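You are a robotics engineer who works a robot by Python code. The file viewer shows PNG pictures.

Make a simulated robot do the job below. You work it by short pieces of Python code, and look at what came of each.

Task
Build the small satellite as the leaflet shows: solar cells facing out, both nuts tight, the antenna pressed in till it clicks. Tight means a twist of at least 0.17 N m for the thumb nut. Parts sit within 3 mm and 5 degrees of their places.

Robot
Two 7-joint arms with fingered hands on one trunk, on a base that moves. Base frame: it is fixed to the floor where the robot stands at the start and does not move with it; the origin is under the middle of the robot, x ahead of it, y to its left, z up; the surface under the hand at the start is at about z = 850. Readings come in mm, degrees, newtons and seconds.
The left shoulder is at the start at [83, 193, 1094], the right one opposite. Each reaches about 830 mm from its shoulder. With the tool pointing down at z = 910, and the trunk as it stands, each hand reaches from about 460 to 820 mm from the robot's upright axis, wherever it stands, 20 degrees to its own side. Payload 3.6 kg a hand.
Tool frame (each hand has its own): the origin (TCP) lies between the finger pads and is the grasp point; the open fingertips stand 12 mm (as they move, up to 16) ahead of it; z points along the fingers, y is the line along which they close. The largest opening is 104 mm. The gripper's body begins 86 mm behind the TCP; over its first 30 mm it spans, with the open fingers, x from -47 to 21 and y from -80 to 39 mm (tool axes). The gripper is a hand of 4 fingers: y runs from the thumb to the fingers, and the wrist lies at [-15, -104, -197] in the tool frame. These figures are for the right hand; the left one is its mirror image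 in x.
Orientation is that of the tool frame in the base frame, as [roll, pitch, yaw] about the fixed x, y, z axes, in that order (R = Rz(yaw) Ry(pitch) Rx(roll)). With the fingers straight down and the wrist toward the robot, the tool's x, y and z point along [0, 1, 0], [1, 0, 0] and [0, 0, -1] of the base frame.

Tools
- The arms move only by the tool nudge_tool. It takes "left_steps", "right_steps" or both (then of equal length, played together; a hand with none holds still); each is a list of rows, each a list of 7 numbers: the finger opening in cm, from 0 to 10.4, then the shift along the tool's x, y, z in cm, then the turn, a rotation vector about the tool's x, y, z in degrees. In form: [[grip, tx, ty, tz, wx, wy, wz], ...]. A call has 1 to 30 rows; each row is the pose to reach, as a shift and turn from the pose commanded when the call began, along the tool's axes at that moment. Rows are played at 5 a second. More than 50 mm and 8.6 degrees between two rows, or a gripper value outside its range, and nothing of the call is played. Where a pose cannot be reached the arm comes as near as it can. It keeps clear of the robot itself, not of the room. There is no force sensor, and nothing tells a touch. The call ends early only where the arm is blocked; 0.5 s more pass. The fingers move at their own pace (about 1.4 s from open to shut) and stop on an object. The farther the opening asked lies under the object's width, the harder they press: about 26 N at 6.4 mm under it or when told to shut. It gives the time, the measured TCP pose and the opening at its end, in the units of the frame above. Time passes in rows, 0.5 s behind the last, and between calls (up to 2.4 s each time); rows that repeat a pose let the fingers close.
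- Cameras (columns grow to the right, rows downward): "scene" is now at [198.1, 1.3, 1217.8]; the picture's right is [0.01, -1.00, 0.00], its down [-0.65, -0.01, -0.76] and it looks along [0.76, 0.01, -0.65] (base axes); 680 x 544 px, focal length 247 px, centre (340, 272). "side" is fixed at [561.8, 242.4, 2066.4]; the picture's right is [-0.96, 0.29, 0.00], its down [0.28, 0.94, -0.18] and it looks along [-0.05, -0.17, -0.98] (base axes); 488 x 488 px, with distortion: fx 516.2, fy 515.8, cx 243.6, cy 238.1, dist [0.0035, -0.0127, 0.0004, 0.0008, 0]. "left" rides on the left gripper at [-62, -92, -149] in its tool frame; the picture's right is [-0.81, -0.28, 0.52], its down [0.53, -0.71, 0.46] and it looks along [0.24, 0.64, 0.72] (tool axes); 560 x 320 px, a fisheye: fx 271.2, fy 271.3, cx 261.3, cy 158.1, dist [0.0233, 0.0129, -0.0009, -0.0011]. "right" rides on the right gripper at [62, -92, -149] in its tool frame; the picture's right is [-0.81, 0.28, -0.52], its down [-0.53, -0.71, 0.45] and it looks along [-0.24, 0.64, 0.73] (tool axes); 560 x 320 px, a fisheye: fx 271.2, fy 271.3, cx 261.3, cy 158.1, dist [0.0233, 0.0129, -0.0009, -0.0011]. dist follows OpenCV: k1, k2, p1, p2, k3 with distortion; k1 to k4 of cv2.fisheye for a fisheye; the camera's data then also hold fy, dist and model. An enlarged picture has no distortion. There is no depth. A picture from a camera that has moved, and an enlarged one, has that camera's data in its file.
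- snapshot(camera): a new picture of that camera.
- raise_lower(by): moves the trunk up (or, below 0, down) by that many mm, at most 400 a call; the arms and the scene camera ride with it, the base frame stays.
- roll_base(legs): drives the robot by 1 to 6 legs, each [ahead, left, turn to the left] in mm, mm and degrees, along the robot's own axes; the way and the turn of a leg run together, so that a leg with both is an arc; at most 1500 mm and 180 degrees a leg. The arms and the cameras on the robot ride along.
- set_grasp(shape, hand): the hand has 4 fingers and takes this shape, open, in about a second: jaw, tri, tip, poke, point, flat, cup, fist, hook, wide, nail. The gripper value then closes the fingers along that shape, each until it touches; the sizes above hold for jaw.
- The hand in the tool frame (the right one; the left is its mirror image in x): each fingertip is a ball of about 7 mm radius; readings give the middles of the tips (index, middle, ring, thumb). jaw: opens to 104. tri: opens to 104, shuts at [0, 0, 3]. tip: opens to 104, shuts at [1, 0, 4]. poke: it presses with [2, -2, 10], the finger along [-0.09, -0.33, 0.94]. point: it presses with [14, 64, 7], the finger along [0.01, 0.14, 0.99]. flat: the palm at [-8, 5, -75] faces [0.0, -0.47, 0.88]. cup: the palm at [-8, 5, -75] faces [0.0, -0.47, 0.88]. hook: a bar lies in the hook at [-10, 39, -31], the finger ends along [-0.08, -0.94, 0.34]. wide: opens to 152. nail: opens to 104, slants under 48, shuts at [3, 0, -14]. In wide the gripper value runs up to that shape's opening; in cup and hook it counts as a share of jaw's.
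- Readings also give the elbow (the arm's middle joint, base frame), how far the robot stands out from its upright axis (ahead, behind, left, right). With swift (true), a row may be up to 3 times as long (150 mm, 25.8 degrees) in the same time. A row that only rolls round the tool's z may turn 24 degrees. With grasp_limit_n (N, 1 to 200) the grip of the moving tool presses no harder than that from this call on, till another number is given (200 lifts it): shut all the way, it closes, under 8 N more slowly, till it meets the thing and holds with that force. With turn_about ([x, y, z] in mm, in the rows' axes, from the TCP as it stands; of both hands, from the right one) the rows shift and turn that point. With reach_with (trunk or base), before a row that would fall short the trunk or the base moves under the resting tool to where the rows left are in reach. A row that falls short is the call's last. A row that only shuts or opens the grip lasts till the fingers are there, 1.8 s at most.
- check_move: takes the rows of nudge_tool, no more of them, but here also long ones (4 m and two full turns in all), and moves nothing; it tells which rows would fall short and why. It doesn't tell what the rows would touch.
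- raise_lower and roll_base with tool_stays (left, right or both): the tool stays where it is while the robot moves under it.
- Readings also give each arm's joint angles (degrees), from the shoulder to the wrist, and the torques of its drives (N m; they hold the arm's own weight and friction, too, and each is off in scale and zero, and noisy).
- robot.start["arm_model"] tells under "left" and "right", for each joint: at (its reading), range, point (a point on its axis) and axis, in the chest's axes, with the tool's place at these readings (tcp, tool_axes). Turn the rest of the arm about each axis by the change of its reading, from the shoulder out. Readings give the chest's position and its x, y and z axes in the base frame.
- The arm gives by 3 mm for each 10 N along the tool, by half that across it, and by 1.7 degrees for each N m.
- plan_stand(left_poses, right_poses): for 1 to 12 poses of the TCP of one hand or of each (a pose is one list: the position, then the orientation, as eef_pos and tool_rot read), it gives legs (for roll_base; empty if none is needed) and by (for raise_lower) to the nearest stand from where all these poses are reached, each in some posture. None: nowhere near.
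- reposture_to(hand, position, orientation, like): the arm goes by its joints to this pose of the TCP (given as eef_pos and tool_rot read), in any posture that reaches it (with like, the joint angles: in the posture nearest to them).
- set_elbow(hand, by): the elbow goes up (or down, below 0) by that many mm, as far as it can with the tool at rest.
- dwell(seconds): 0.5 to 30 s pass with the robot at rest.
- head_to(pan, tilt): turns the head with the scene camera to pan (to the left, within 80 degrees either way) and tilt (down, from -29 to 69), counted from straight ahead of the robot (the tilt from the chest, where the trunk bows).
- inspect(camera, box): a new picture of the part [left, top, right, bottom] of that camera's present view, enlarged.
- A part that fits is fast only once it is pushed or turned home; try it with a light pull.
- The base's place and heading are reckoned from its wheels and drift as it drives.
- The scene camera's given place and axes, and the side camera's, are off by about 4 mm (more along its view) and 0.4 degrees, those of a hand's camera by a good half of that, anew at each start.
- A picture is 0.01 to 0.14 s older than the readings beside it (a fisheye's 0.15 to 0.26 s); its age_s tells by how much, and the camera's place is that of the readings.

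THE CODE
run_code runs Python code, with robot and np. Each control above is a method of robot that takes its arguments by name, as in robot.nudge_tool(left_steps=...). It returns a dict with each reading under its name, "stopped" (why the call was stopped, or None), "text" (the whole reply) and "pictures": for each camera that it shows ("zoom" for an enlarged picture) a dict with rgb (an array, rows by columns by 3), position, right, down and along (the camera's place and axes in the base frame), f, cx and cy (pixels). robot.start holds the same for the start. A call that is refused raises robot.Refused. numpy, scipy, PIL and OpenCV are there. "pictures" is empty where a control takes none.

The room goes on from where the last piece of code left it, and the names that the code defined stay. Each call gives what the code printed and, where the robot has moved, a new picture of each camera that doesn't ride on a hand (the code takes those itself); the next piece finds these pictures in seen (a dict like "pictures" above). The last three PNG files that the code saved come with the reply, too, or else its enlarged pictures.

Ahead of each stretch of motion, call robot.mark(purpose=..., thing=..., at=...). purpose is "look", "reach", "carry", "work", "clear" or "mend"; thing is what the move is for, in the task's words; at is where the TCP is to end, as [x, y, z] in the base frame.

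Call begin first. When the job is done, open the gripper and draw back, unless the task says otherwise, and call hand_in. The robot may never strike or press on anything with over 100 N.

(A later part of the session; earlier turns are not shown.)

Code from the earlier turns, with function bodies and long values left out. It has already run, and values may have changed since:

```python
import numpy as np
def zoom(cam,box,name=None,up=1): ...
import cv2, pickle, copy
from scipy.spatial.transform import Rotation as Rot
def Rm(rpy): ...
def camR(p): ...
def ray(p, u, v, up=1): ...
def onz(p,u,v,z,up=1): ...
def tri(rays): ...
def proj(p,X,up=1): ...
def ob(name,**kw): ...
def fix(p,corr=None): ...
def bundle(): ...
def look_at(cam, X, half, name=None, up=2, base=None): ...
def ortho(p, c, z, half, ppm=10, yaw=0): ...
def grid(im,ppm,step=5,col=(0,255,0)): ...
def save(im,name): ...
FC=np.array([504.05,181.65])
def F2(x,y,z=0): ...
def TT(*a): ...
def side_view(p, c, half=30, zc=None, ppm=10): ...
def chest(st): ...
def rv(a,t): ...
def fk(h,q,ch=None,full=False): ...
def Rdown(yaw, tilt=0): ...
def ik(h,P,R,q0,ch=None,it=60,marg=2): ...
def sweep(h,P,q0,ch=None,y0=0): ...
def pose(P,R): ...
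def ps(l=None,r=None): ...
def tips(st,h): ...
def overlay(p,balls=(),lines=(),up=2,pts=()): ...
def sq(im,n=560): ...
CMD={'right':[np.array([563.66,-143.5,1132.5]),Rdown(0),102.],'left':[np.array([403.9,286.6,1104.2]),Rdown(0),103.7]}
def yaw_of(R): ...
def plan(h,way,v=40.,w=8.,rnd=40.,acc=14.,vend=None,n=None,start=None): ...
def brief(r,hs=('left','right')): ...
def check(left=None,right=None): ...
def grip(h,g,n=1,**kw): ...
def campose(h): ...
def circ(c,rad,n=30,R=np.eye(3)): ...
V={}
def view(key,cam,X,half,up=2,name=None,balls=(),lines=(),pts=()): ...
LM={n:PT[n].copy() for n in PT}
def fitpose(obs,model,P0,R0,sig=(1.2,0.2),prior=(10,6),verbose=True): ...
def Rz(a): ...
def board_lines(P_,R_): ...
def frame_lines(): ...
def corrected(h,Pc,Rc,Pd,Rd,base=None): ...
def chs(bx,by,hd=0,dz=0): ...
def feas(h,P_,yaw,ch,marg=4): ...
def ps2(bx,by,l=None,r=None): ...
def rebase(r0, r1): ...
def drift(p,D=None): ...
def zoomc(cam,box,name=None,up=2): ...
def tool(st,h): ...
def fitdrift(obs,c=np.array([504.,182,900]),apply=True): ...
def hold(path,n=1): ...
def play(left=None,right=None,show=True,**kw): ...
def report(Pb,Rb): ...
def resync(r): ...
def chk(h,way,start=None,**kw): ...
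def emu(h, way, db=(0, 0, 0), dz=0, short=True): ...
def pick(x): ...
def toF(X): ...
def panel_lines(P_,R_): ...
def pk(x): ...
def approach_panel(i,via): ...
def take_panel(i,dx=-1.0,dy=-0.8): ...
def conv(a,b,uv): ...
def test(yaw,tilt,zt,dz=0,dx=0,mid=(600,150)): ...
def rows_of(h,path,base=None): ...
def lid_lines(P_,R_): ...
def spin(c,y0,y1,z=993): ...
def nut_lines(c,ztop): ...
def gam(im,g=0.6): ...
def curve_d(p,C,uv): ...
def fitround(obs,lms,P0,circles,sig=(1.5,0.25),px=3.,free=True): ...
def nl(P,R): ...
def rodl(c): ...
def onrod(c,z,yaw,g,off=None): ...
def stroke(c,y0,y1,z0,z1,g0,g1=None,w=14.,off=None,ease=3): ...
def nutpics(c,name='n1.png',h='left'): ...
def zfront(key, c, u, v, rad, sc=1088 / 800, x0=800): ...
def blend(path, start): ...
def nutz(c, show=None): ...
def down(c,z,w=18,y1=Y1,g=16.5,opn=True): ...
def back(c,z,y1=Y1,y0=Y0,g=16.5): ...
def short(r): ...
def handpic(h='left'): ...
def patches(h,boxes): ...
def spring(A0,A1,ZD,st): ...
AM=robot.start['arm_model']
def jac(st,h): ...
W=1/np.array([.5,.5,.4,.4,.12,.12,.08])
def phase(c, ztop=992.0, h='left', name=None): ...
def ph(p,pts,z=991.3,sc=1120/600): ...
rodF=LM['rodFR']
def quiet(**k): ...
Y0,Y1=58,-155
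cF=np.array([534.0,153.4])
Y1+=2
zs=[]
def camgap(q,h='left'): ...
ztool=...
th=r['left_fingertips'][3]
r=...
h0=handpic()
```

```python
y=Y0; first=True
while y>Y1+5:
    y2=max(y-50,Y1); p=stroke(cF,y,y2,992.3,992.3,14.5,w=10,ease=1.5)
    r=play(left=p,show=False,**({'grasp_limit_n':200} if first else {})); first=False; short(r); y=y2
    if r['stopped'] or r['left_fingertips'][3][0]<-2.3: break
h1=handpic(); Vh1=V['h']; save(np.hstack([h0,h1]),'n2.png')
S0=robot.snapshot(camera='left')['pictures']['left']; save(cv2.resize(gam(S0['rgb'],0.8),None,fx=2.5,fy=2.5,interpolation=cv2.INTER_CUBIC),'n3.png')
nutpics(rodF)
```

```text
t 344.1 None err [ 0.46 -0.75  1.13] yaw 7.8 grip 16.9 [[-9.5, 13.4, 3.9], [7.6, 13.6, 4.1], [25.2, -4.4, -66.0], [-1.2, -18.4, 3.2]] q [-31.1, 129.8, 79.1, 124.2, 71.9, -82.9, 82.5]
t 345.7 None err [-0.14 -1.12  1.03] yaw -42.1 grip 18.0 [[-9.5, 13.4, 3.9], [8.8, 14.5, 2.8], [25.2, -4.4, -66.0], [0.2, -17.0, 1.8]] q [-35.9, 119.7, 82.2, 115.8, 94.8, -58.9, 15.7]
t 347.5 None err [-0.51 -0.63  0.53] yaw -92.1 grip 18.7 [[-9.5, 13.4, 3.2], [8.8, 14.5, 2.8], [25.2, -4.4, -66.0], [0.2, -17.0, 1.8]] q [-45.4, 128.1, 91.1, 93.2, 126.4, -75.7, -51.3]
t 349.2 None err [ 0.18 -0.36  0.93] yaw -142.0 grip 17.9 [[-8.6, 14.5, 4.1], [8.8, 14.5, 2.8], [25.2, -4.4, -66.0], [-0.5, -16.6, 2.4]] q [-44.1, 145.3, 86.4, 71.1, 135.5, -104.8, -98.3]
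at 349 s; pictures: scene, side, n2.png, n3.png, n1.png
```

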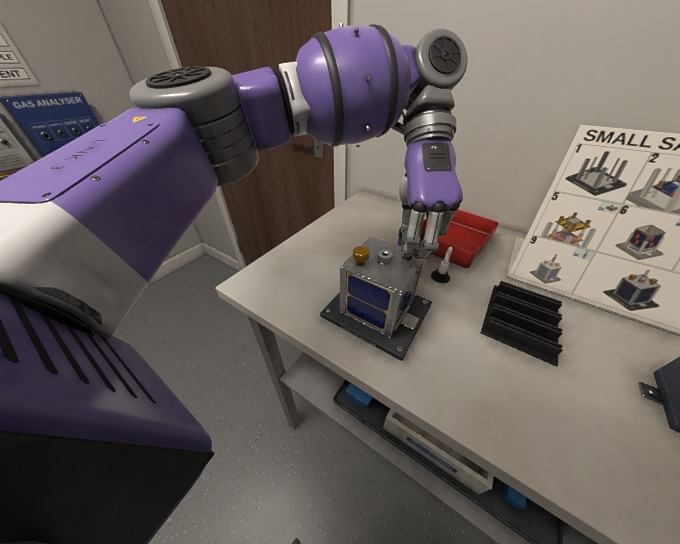

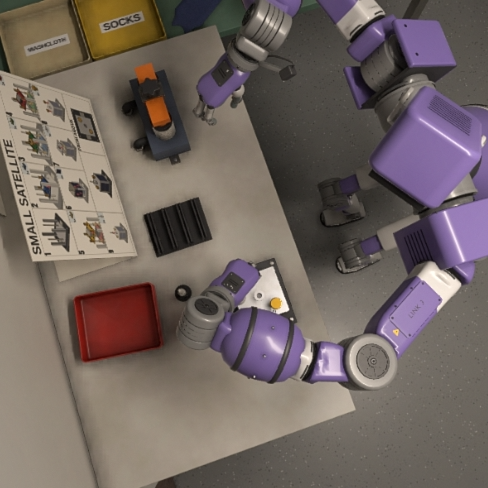

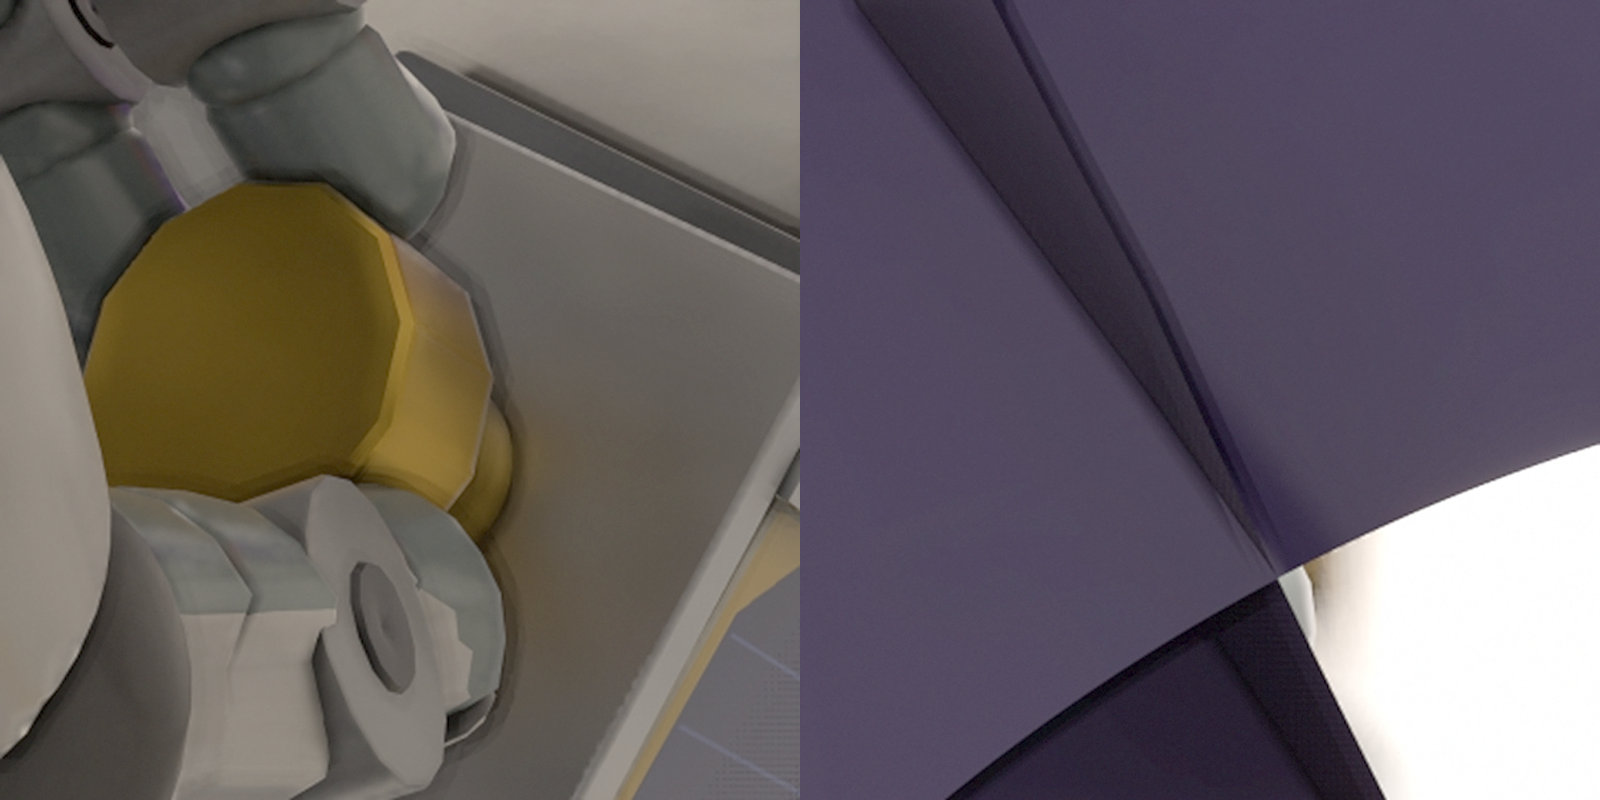

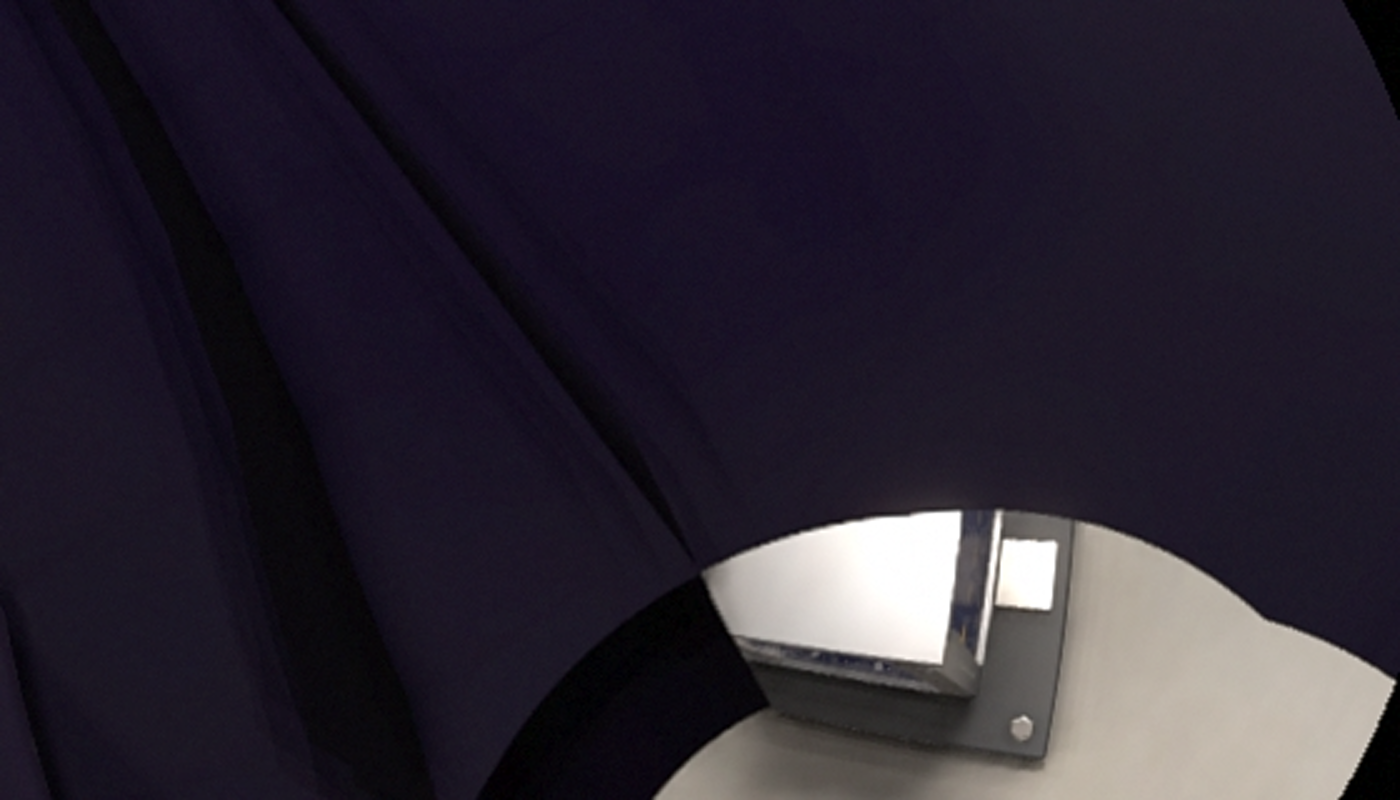

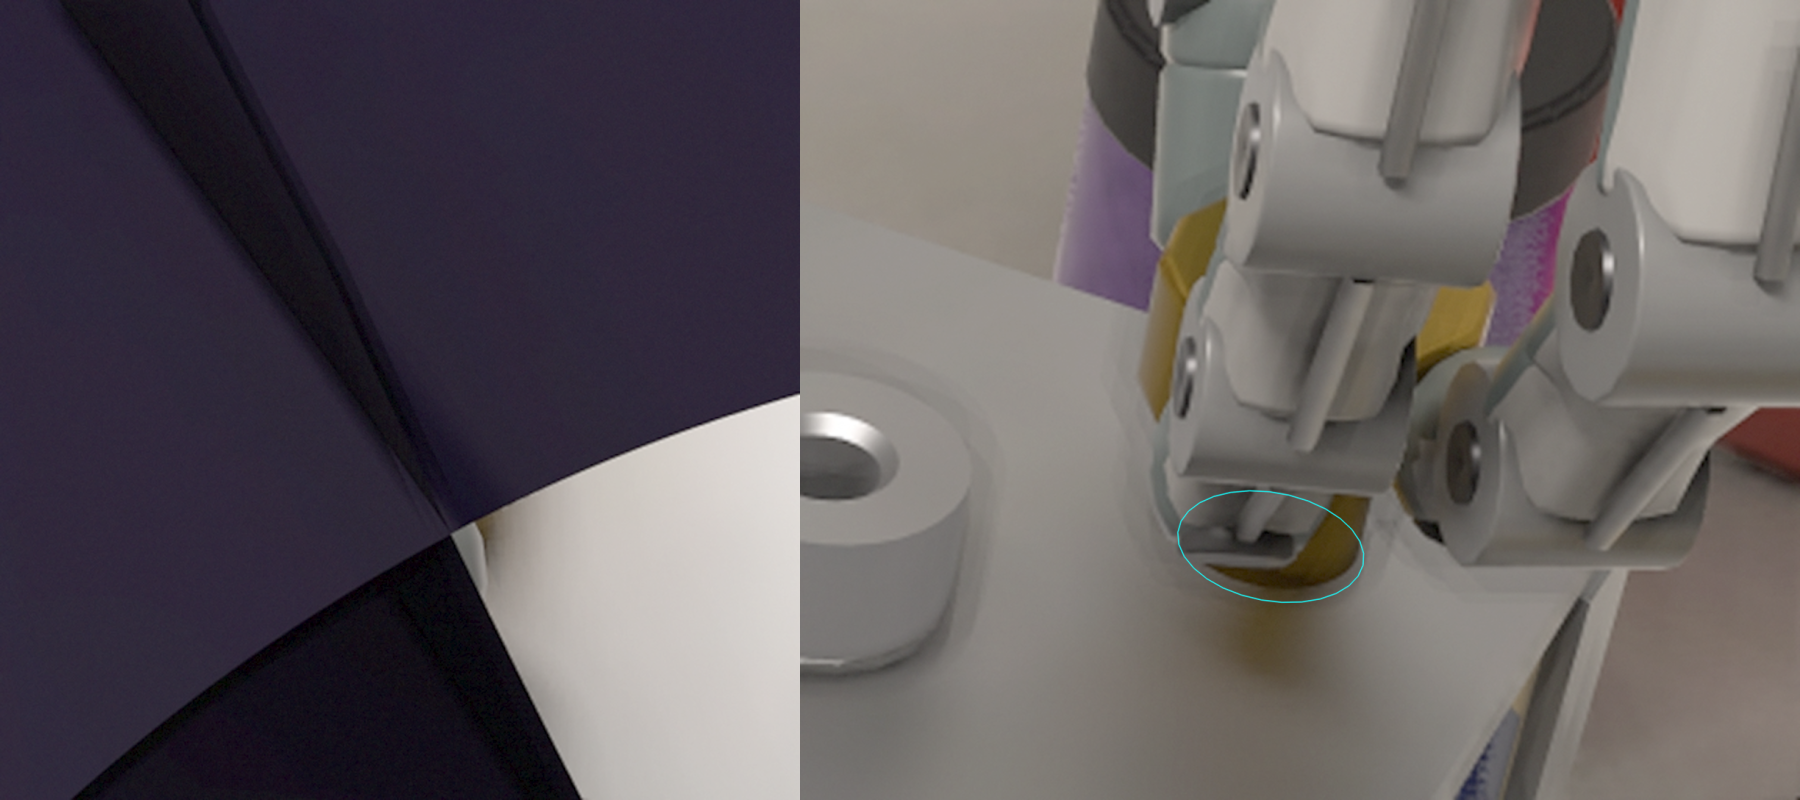

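```python
r=grip('left',36,show=False)
r=back(cF,992.3,y1=y,y0=40,g=14.5); short(r)
h0=handpic(); Vh0=V['h']
y=40
while y>Y1+5:
    y2=max(y-42,Y1); p=stroke(cF,y,y2,992.3,992.3,14.5,w=9,ease=1.5)
    r=play(left=p,show=False); short(r); y=y2
    if r['stopped'] or r['left_fingertips'][3][0]<-2.3: break
h1=handpic(); Vh1=V['h']; save(np.hstack([h0,h1]),'n2.png')
S0=robot.snapshot(camera='left')['pictures']['left']; save(cv2.resize(gam(S0['rgb'],0.8),None,fx=2.5,fy=2.5,interpolation=cv2.INTER_CUBIC),'n3.png')
nutpics(rodF)
```

```text
t 354.3 None err [-0.49 -1.33 -1.57] yaw 40.1 grip 17.7 [[-9.7, 14.7, 2.7], [10.4, 13.7, 2.0], [24.4, -6.6, -61.3], [-0.3, -15.4, 2.6]] q [-20.3, 144.5, 64.9, 118.1, 81.9, -91.6, 116.5]
t 356.2 None err [-1.73  1.65 -1.07] yaw -1.4 grip 17.2 [[-8.5, 14.8, 4.3], [9.7, 13.3, 3.5], [25.0, -3.5, -65.1], [-5.3, -17.7, 2.4]] q [-20.3, 128.6, 65.8, 124.3, 75.9, -69.2, 74.2]
at 356 s; pictures: scene, side, n2.png, n3.png, n1.png
```

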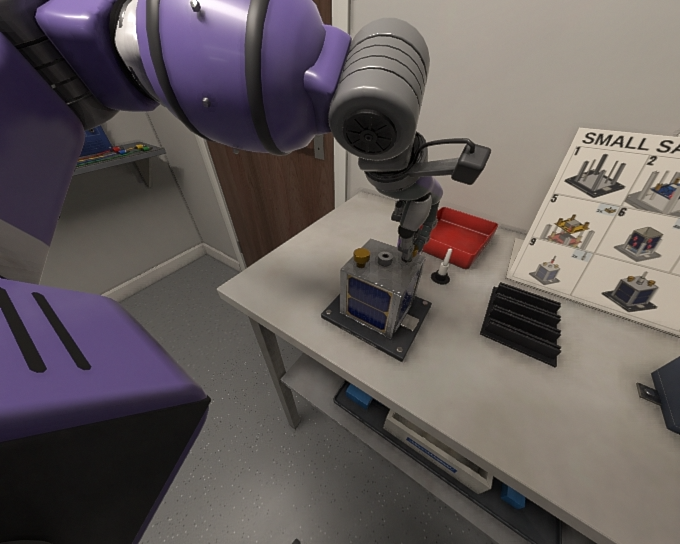

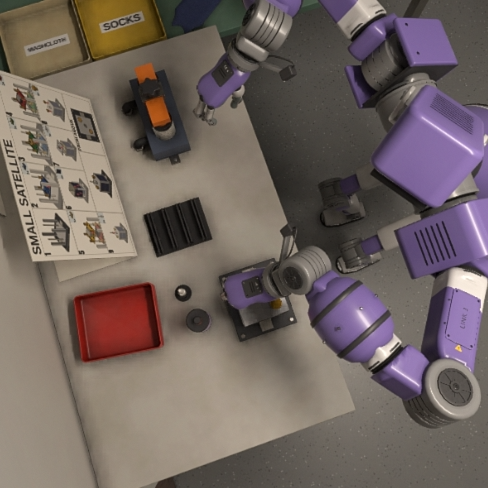

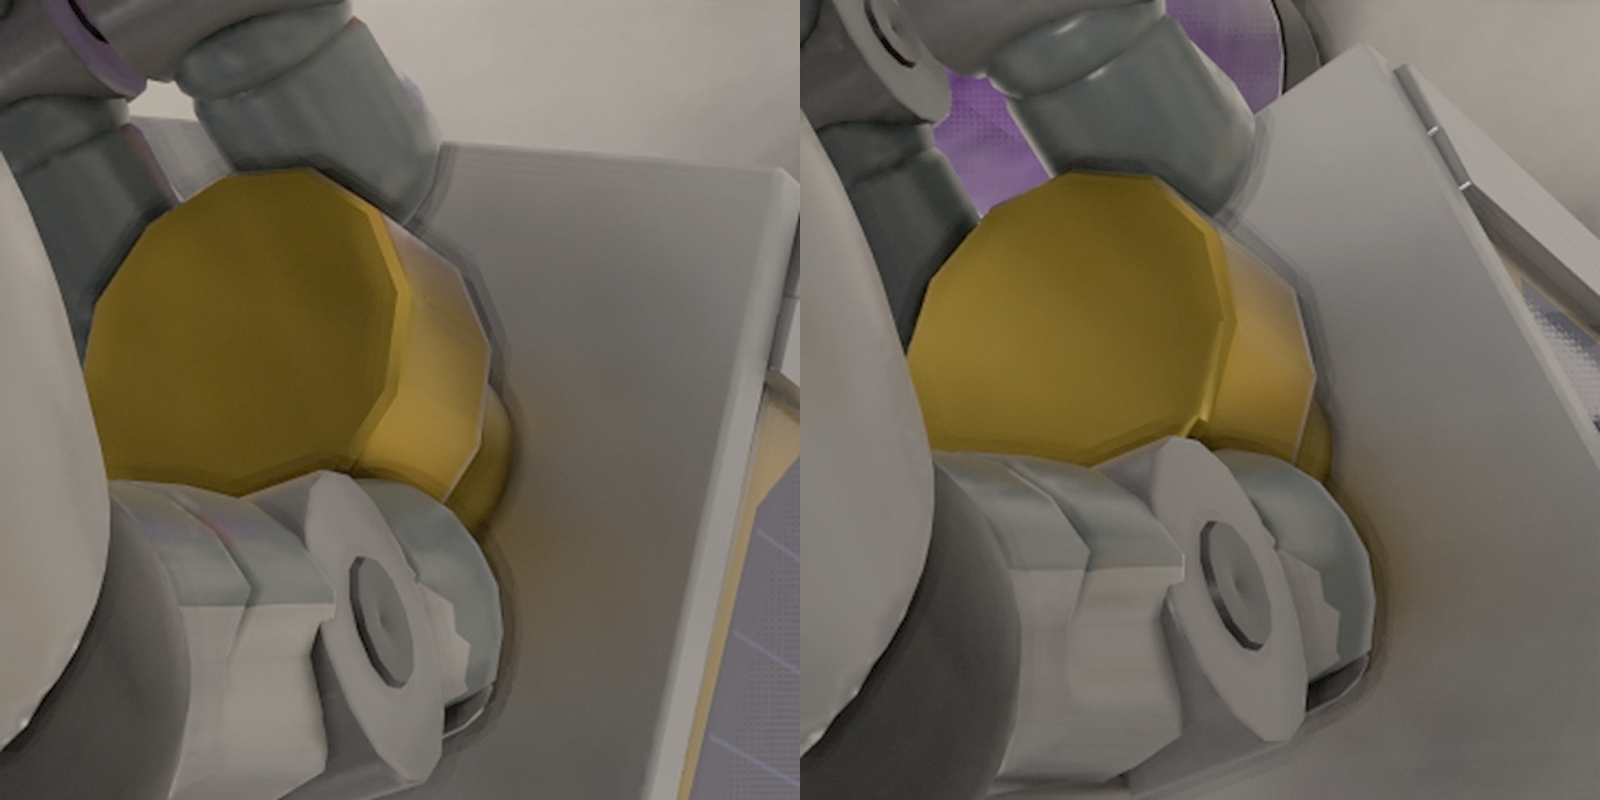

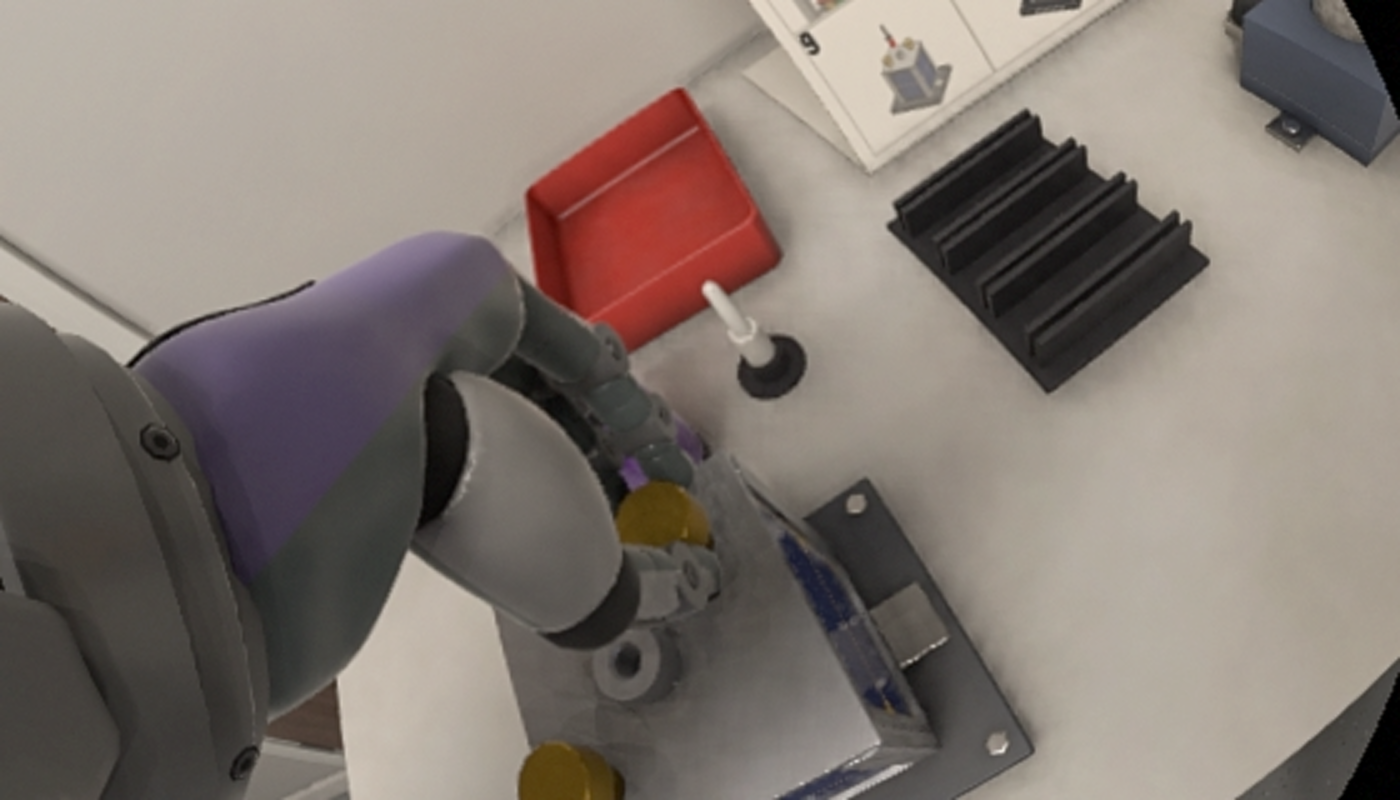

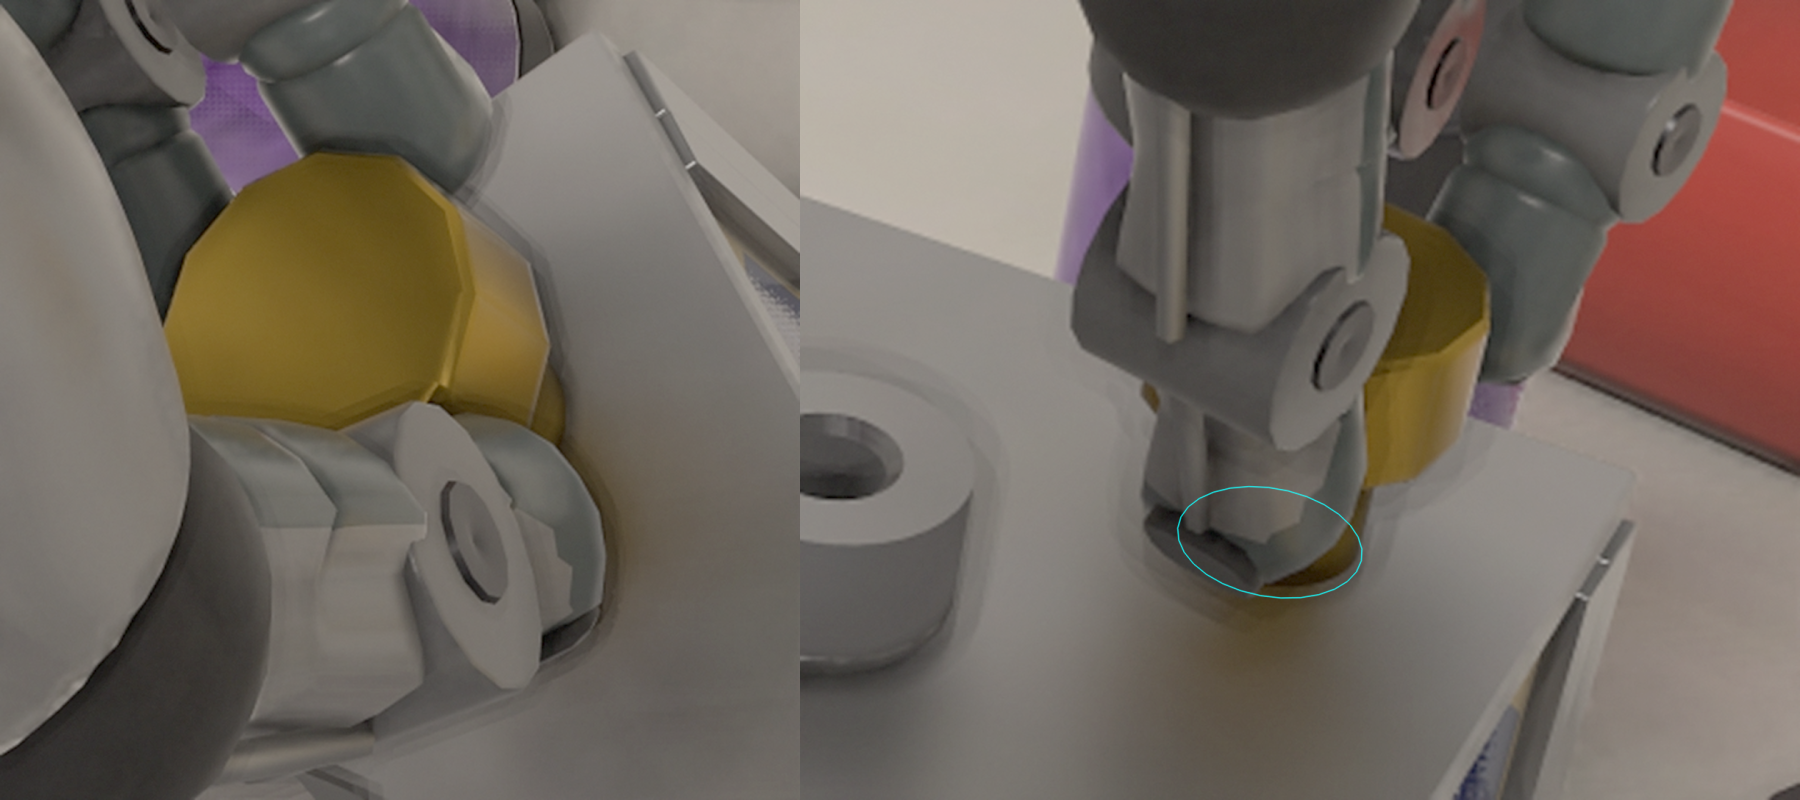

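```python
p=stroke(cF,y,y-20,992.3,992.3,14.5,w=6,ease=1.5); y-=20
r=play(left=p,show=False); short(r); st0=r
h2=handpic(); Vh2=V['h']
def boxes_for(pts,half=20,cam='left'):
    s=dict(robot.snapshot(camera=cam)['pictures'][cam]); s['cam']=cam; f=fix(s); B=[];Z=[]
    for X in pts:
        q=(np.array(X)-f['position'])@camR(f)
        uv=cv2.fisheye.projectPoints(q.reshape(1,1,3),np.zeros(3),np.zeros(3),np.array([[s['f'],0,s['cx']],[0,s['fy'],s['cy']],[0,0,1]]),np.array(s['dist']))[0].ravel()
        b=[int(max(0,uv[0]-half)),int(max(0,uv[1]-half)),int(min(540,uv[0]+half)),int(min(320,uv[1]+half))]
        if b[2]-b[0]>20 and b[3]-b[1]>20: B.append(b); Z.append(X[2])
    return B,Z
BX,ZD=boxes_for([LM['boltFR'],LM['boltNR'],[570,7,852],[570,-87,852],[700,-87,852],[700,7,852],[667,118,852],[560,-240,852],[752,-20,852],[790,-150,900],list(F2(50,-50,966)),list(F2(-50,-50,966))])
A0=patches('left',BX)
P,R,_=CMD['left']
robot.mark(purpose='clear',thing='thumb nut (right)',at=[float(x) for x in P])
r=play(left=[(P,R,36)]); A1=patches('left',BX)
x=spring(A0,A1,ZD,st0); print('twist N m',-x[5]/1.7)
J,tp=jac(r,'left'); dt=np.array(st0['left_joint torques'])-np.array(r['left_joint torques']); print(dt)
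A=(J*W[:,None])[:,[0,1,2,5]]; w,*_=np.linalg.lstsq(A,dt*W,rcond=None); print('F,Mz',w,'res',dt-J[:,[0,1,2,5]]@w)
h3=handpic(); Vh3=V['h']
save(np.hstack([sq(h1,600),sq(h2,600),sq(h3,600)]),'n2.png'); nutpics(rodF)
```

```text
t 357.7 None err [-0.7   3.19 -0.07] yaw -21.8 grip 18.0 [[-8.5, 14.8, 4.3], [8.9, 12.1, 1.7], [25.0, -3.5, -65.1], [2.6, -16.9, 1.9]] q [-22.6, 123.3, 67.4, 121.7, 82.6, -59.1, 47.1]
t 359.2 stopped: None | base [27.3, 6.4, 0.1] chest [91.9, 5.5, 1106.4]
  left [533.39 152.75 991.83] yaw -22.0 err [-0.8  -1.11 -0.47] [ 0.06 -0.13 -0.01] grip 37.1 
    tips [[-9.1, 25.3, 4.4], [8.1, 23.6, 4.2], [25.0, -6.9, -55.5], [0.1, -26.7, 2.8]] 
    q [-22.7, 123.5, 67.5, 121.6, 82.9, -59.0, 46.9] elbow [277.2, 444.2, 1196.1] 
    tq [11.12, 3.71, 7.45, -1.75, -0.46, 0.4, 0.03]
72 spring-back: shift [ 0.43 -2.2   0.52] turn [-0.14 -0.06 -0.42] median res 0.006757356420748915
twist N m 0.24987290082012173
[ 0.44  0.46  1.69 -0.1  -0.26  1.45  0.02]
F,Mz [ 3.94 -5.04  0.87 -0.2 ] res [-0.34 -1.    0.11  0.12  0.01  0.06 -0.  ]
at 359 s; pictures: scene, side, n2.png, n1.png
```

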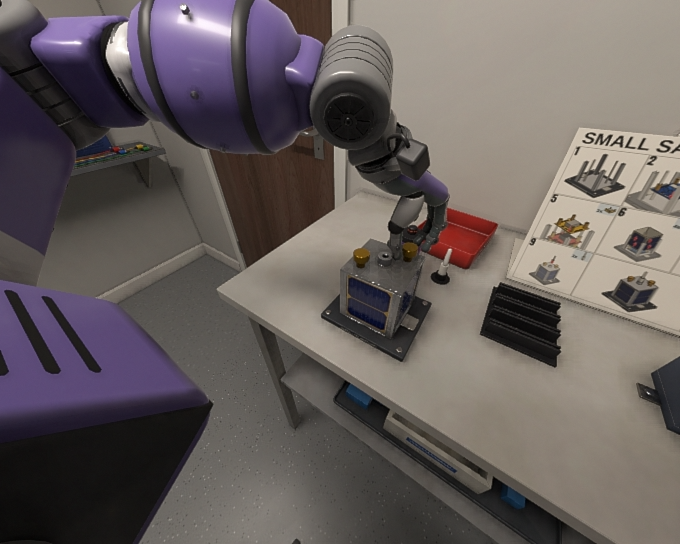

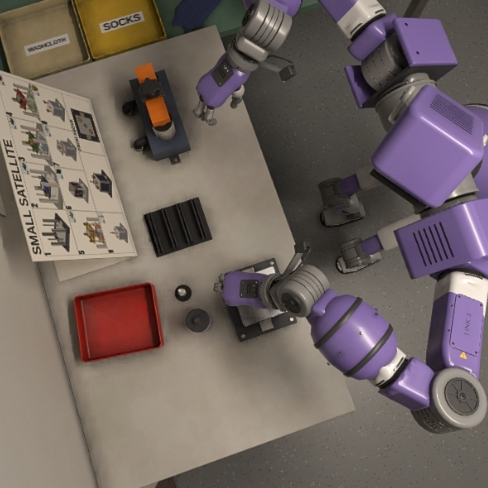

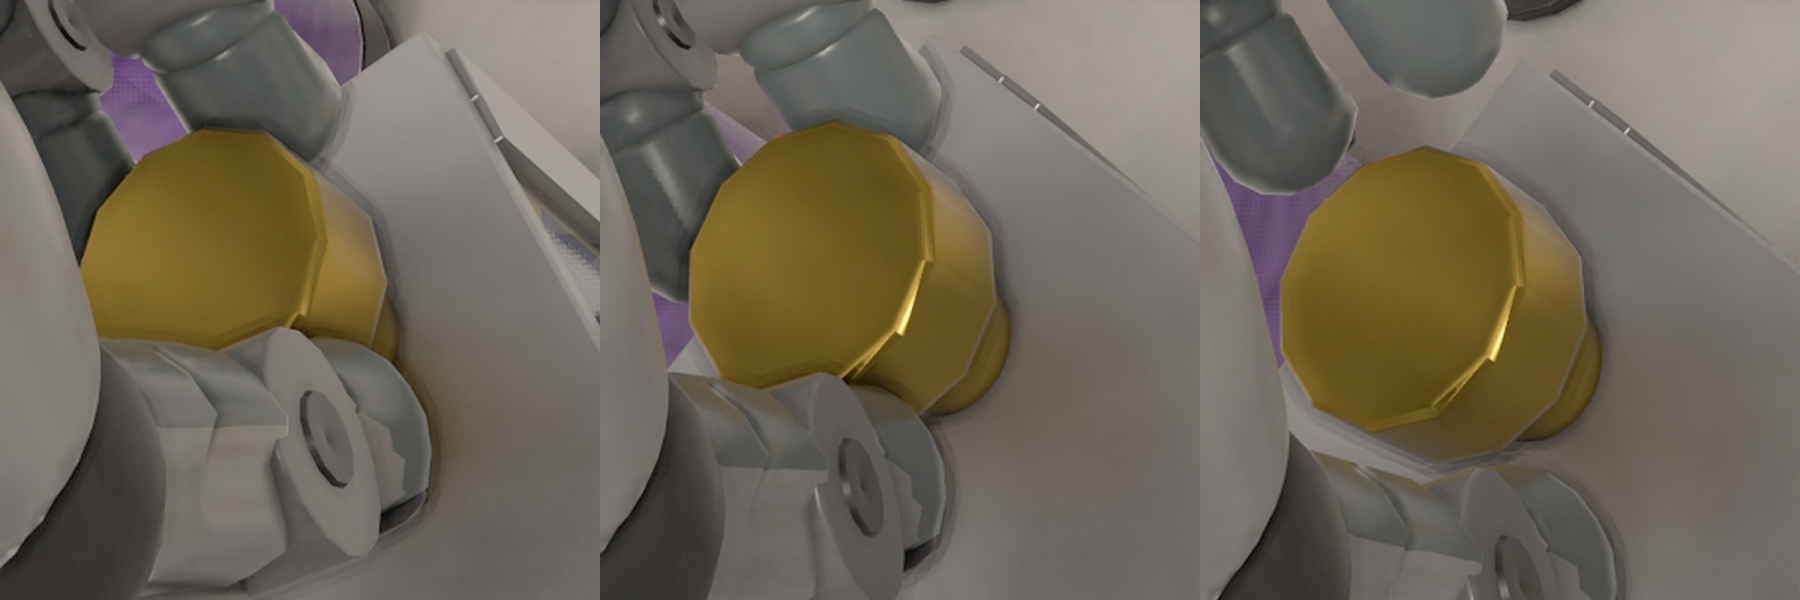

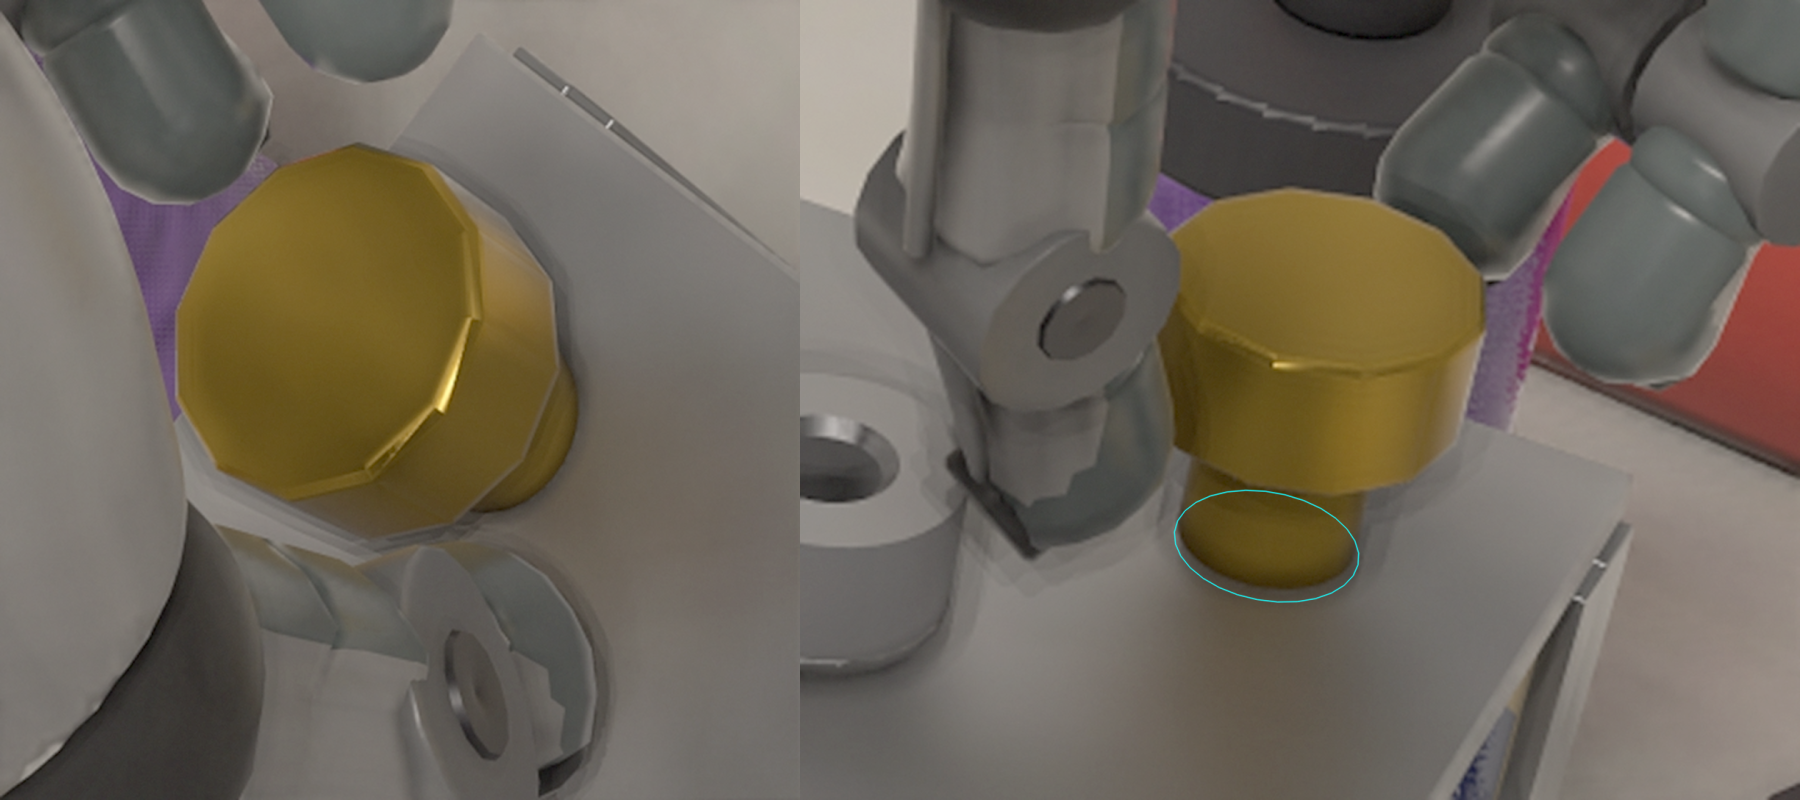

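```python
print(ph(Vh0,[(u*.75,v*.75) for u,v in [(95,313),(150,225),(228,175),(308,168),(380,213),(412,293),(398,392)]]))
print(ph(Vh1,[(96,218),(143,158),(203,129),(265,130),(313,168),(326,238),(305,320)]))
print(ph(Vh3,[(u-1200,v) for u,v in [(1427,147),(1484,162),(1520,212),(1526,287),(1497,360),(1440,412),(1375,432),(1315,408),(1282,353),(1281,283),(1310,215),(1365,164)]]))
an=LM['antTip']; print(an)
def ant_lines(c,dz=0): return [circ([c[0],c[1],z+dz],r_) for z,r_ in ((863.5,8),(887,8),(887,5),(922.5,3.5))]
a=view('a','left',[an[0],an[1],885],32,up=2,lines=ant_lines(an)); b=view('b','scene',[an[0],an[1],885],24,up=2,lines=ant_lines(an))
save(np.hstack([sq(gam(a,.8),800),sq(gam(b,.8),800)]),'n1.png')
s=robot.snapshot(camera='scene')['pictures']['scene']; z=zoom('scene',[522,246,572,292],None,2); save(cv2.resize(z['rgb'],None,fx=1.5,fy=1.5,interpolation=cv2.INTER_CUBIC),'n2.png')
```

```text
(array([532.23, 155.85]), np.float64(12.613396110867084), np.float64(-3.1315250919900115))
(array([534.33, 155.95]), np.float64(12.520537655911747), np.float64(7.851018444490724))
(array([533.05, 154.52]), np.float64(12.662949134170233), np.float64(7.396156328053132))
[666.13 117.44 926.05]
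at 359 s; pictures: n1.png, n2.png
```

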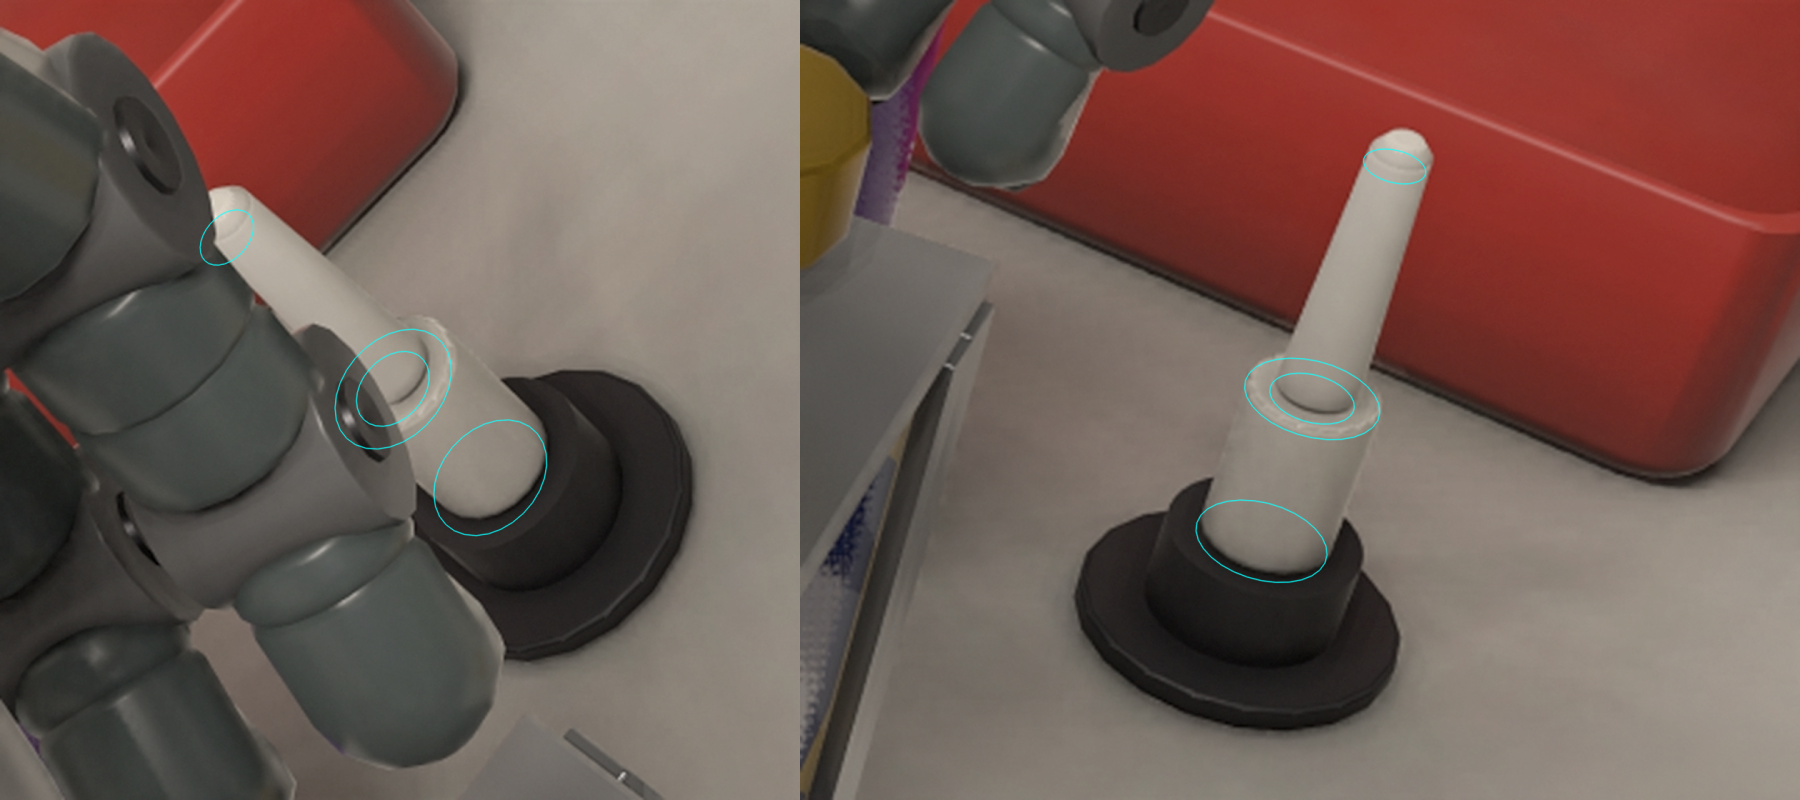

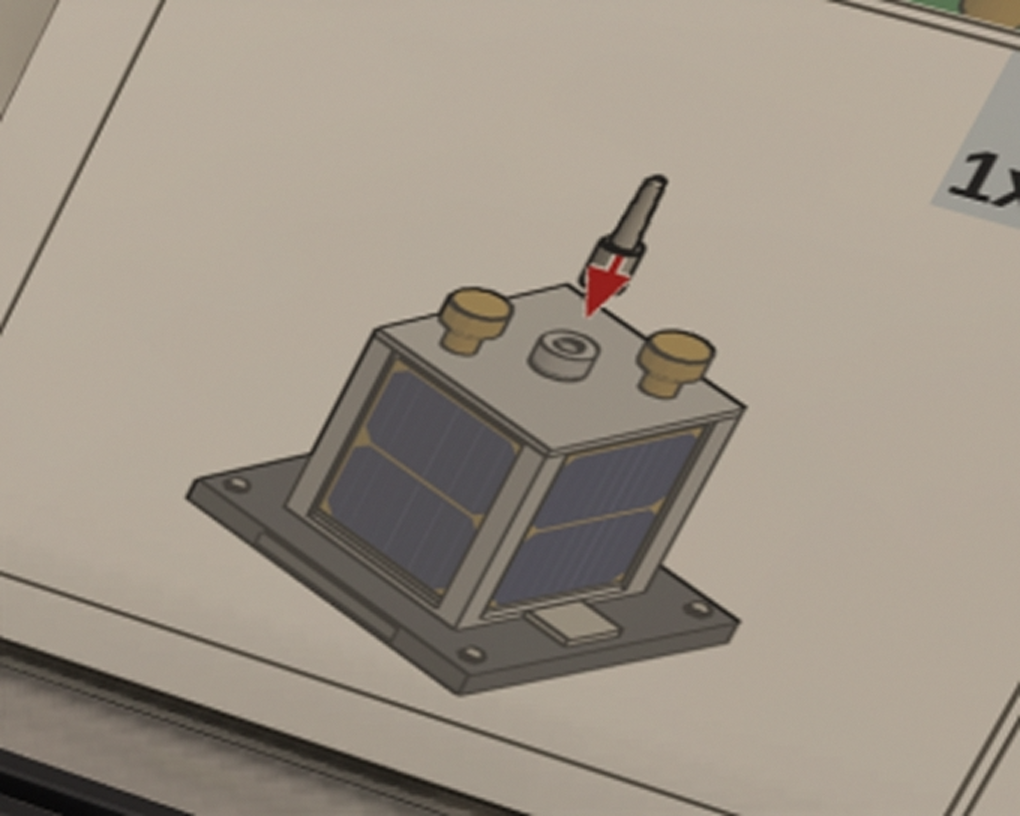

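```python
PL=CMD['left'][0]; PA=np.array([668.4,115.7,884.5]); YA=2
way=[(PL+[0,0,42],Rdown(-20),36),(np.array([660,116,1030.]),Rdown(YA),36),(PA+[0,0,60],Rdown(YA),34),(PA,Rdown(YA),32)]
p=plan('left',way,v=28,w=6,rnd=45,acc=5); print(len(p)); c=check(left=p)
PB=np.array([FC[0]+1.5,FC[1]-1.8,1001.])
p2=plan('left',[(PA+[0,0,150],Rdown(YA),12),(PB+[10,-3,55],Rdown(44),12),(PB,Rdown(47),12)],start=p[-1],v=28,w=6)
print(quiet(left=p[::2]+[p[-1]]+p2[::2]+[p2[-1]]))
if c['text'].startswith('every'):
    robot.mark(purpose='reach',thing='antenna',at=[float(x) for x in PA])
    r=play(left=hold(p,1))
    a=view('a','left',[an[0],an[1],885],50,up=2,lines=ant_lines(an),balls=[(t,7) for t in tips(r,'left')]); b=view('b','scene',[an[0],an[1],895],30,up=2,lines=ant_lines(an),balls=[(t,7) for t in tips(r,'left')])
    save(np.hstack([sq(gam(a,.8),800),sq(gam(b,.8),800)]),'n1.png')
```

```text
18
every row is in reach
left fingertips at the last pose, as now bent (base frame): [[693.0, 107.0, 880.0], [691.0, 124.0, 880.0], [660.0, 140.0, 940.0], [642.0, 114.0, 881.0]]
every row is in reach
t 363.2 stopped: None | base [27.3, 6.4, 0.1] chest [94.1, 5.3, 1108.4]
  left [667.69 115.14 884.03] yaw 2.0 err [-0.71 -0.56 -0.47] [ 0.09  0.2  -0.01] grip 33.3 
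    tips [[-9.2, 23.5, 3.7], [8.1, 23.6, 4.2], [25.0, -6.9, -55.5], [-0.4, -23.6, 3.0]] 
    q [-46.6, 146.8, 72.2, 92.0, 63.1, -61.7, 71.2] elbow [381.3, 346.0, 1137.2] 
    tq [16.56, 0.03, 8.22, -0.14, -0.81, 0.36, 0.09]
at 363 s; pictures: scene, side, n1.png
```

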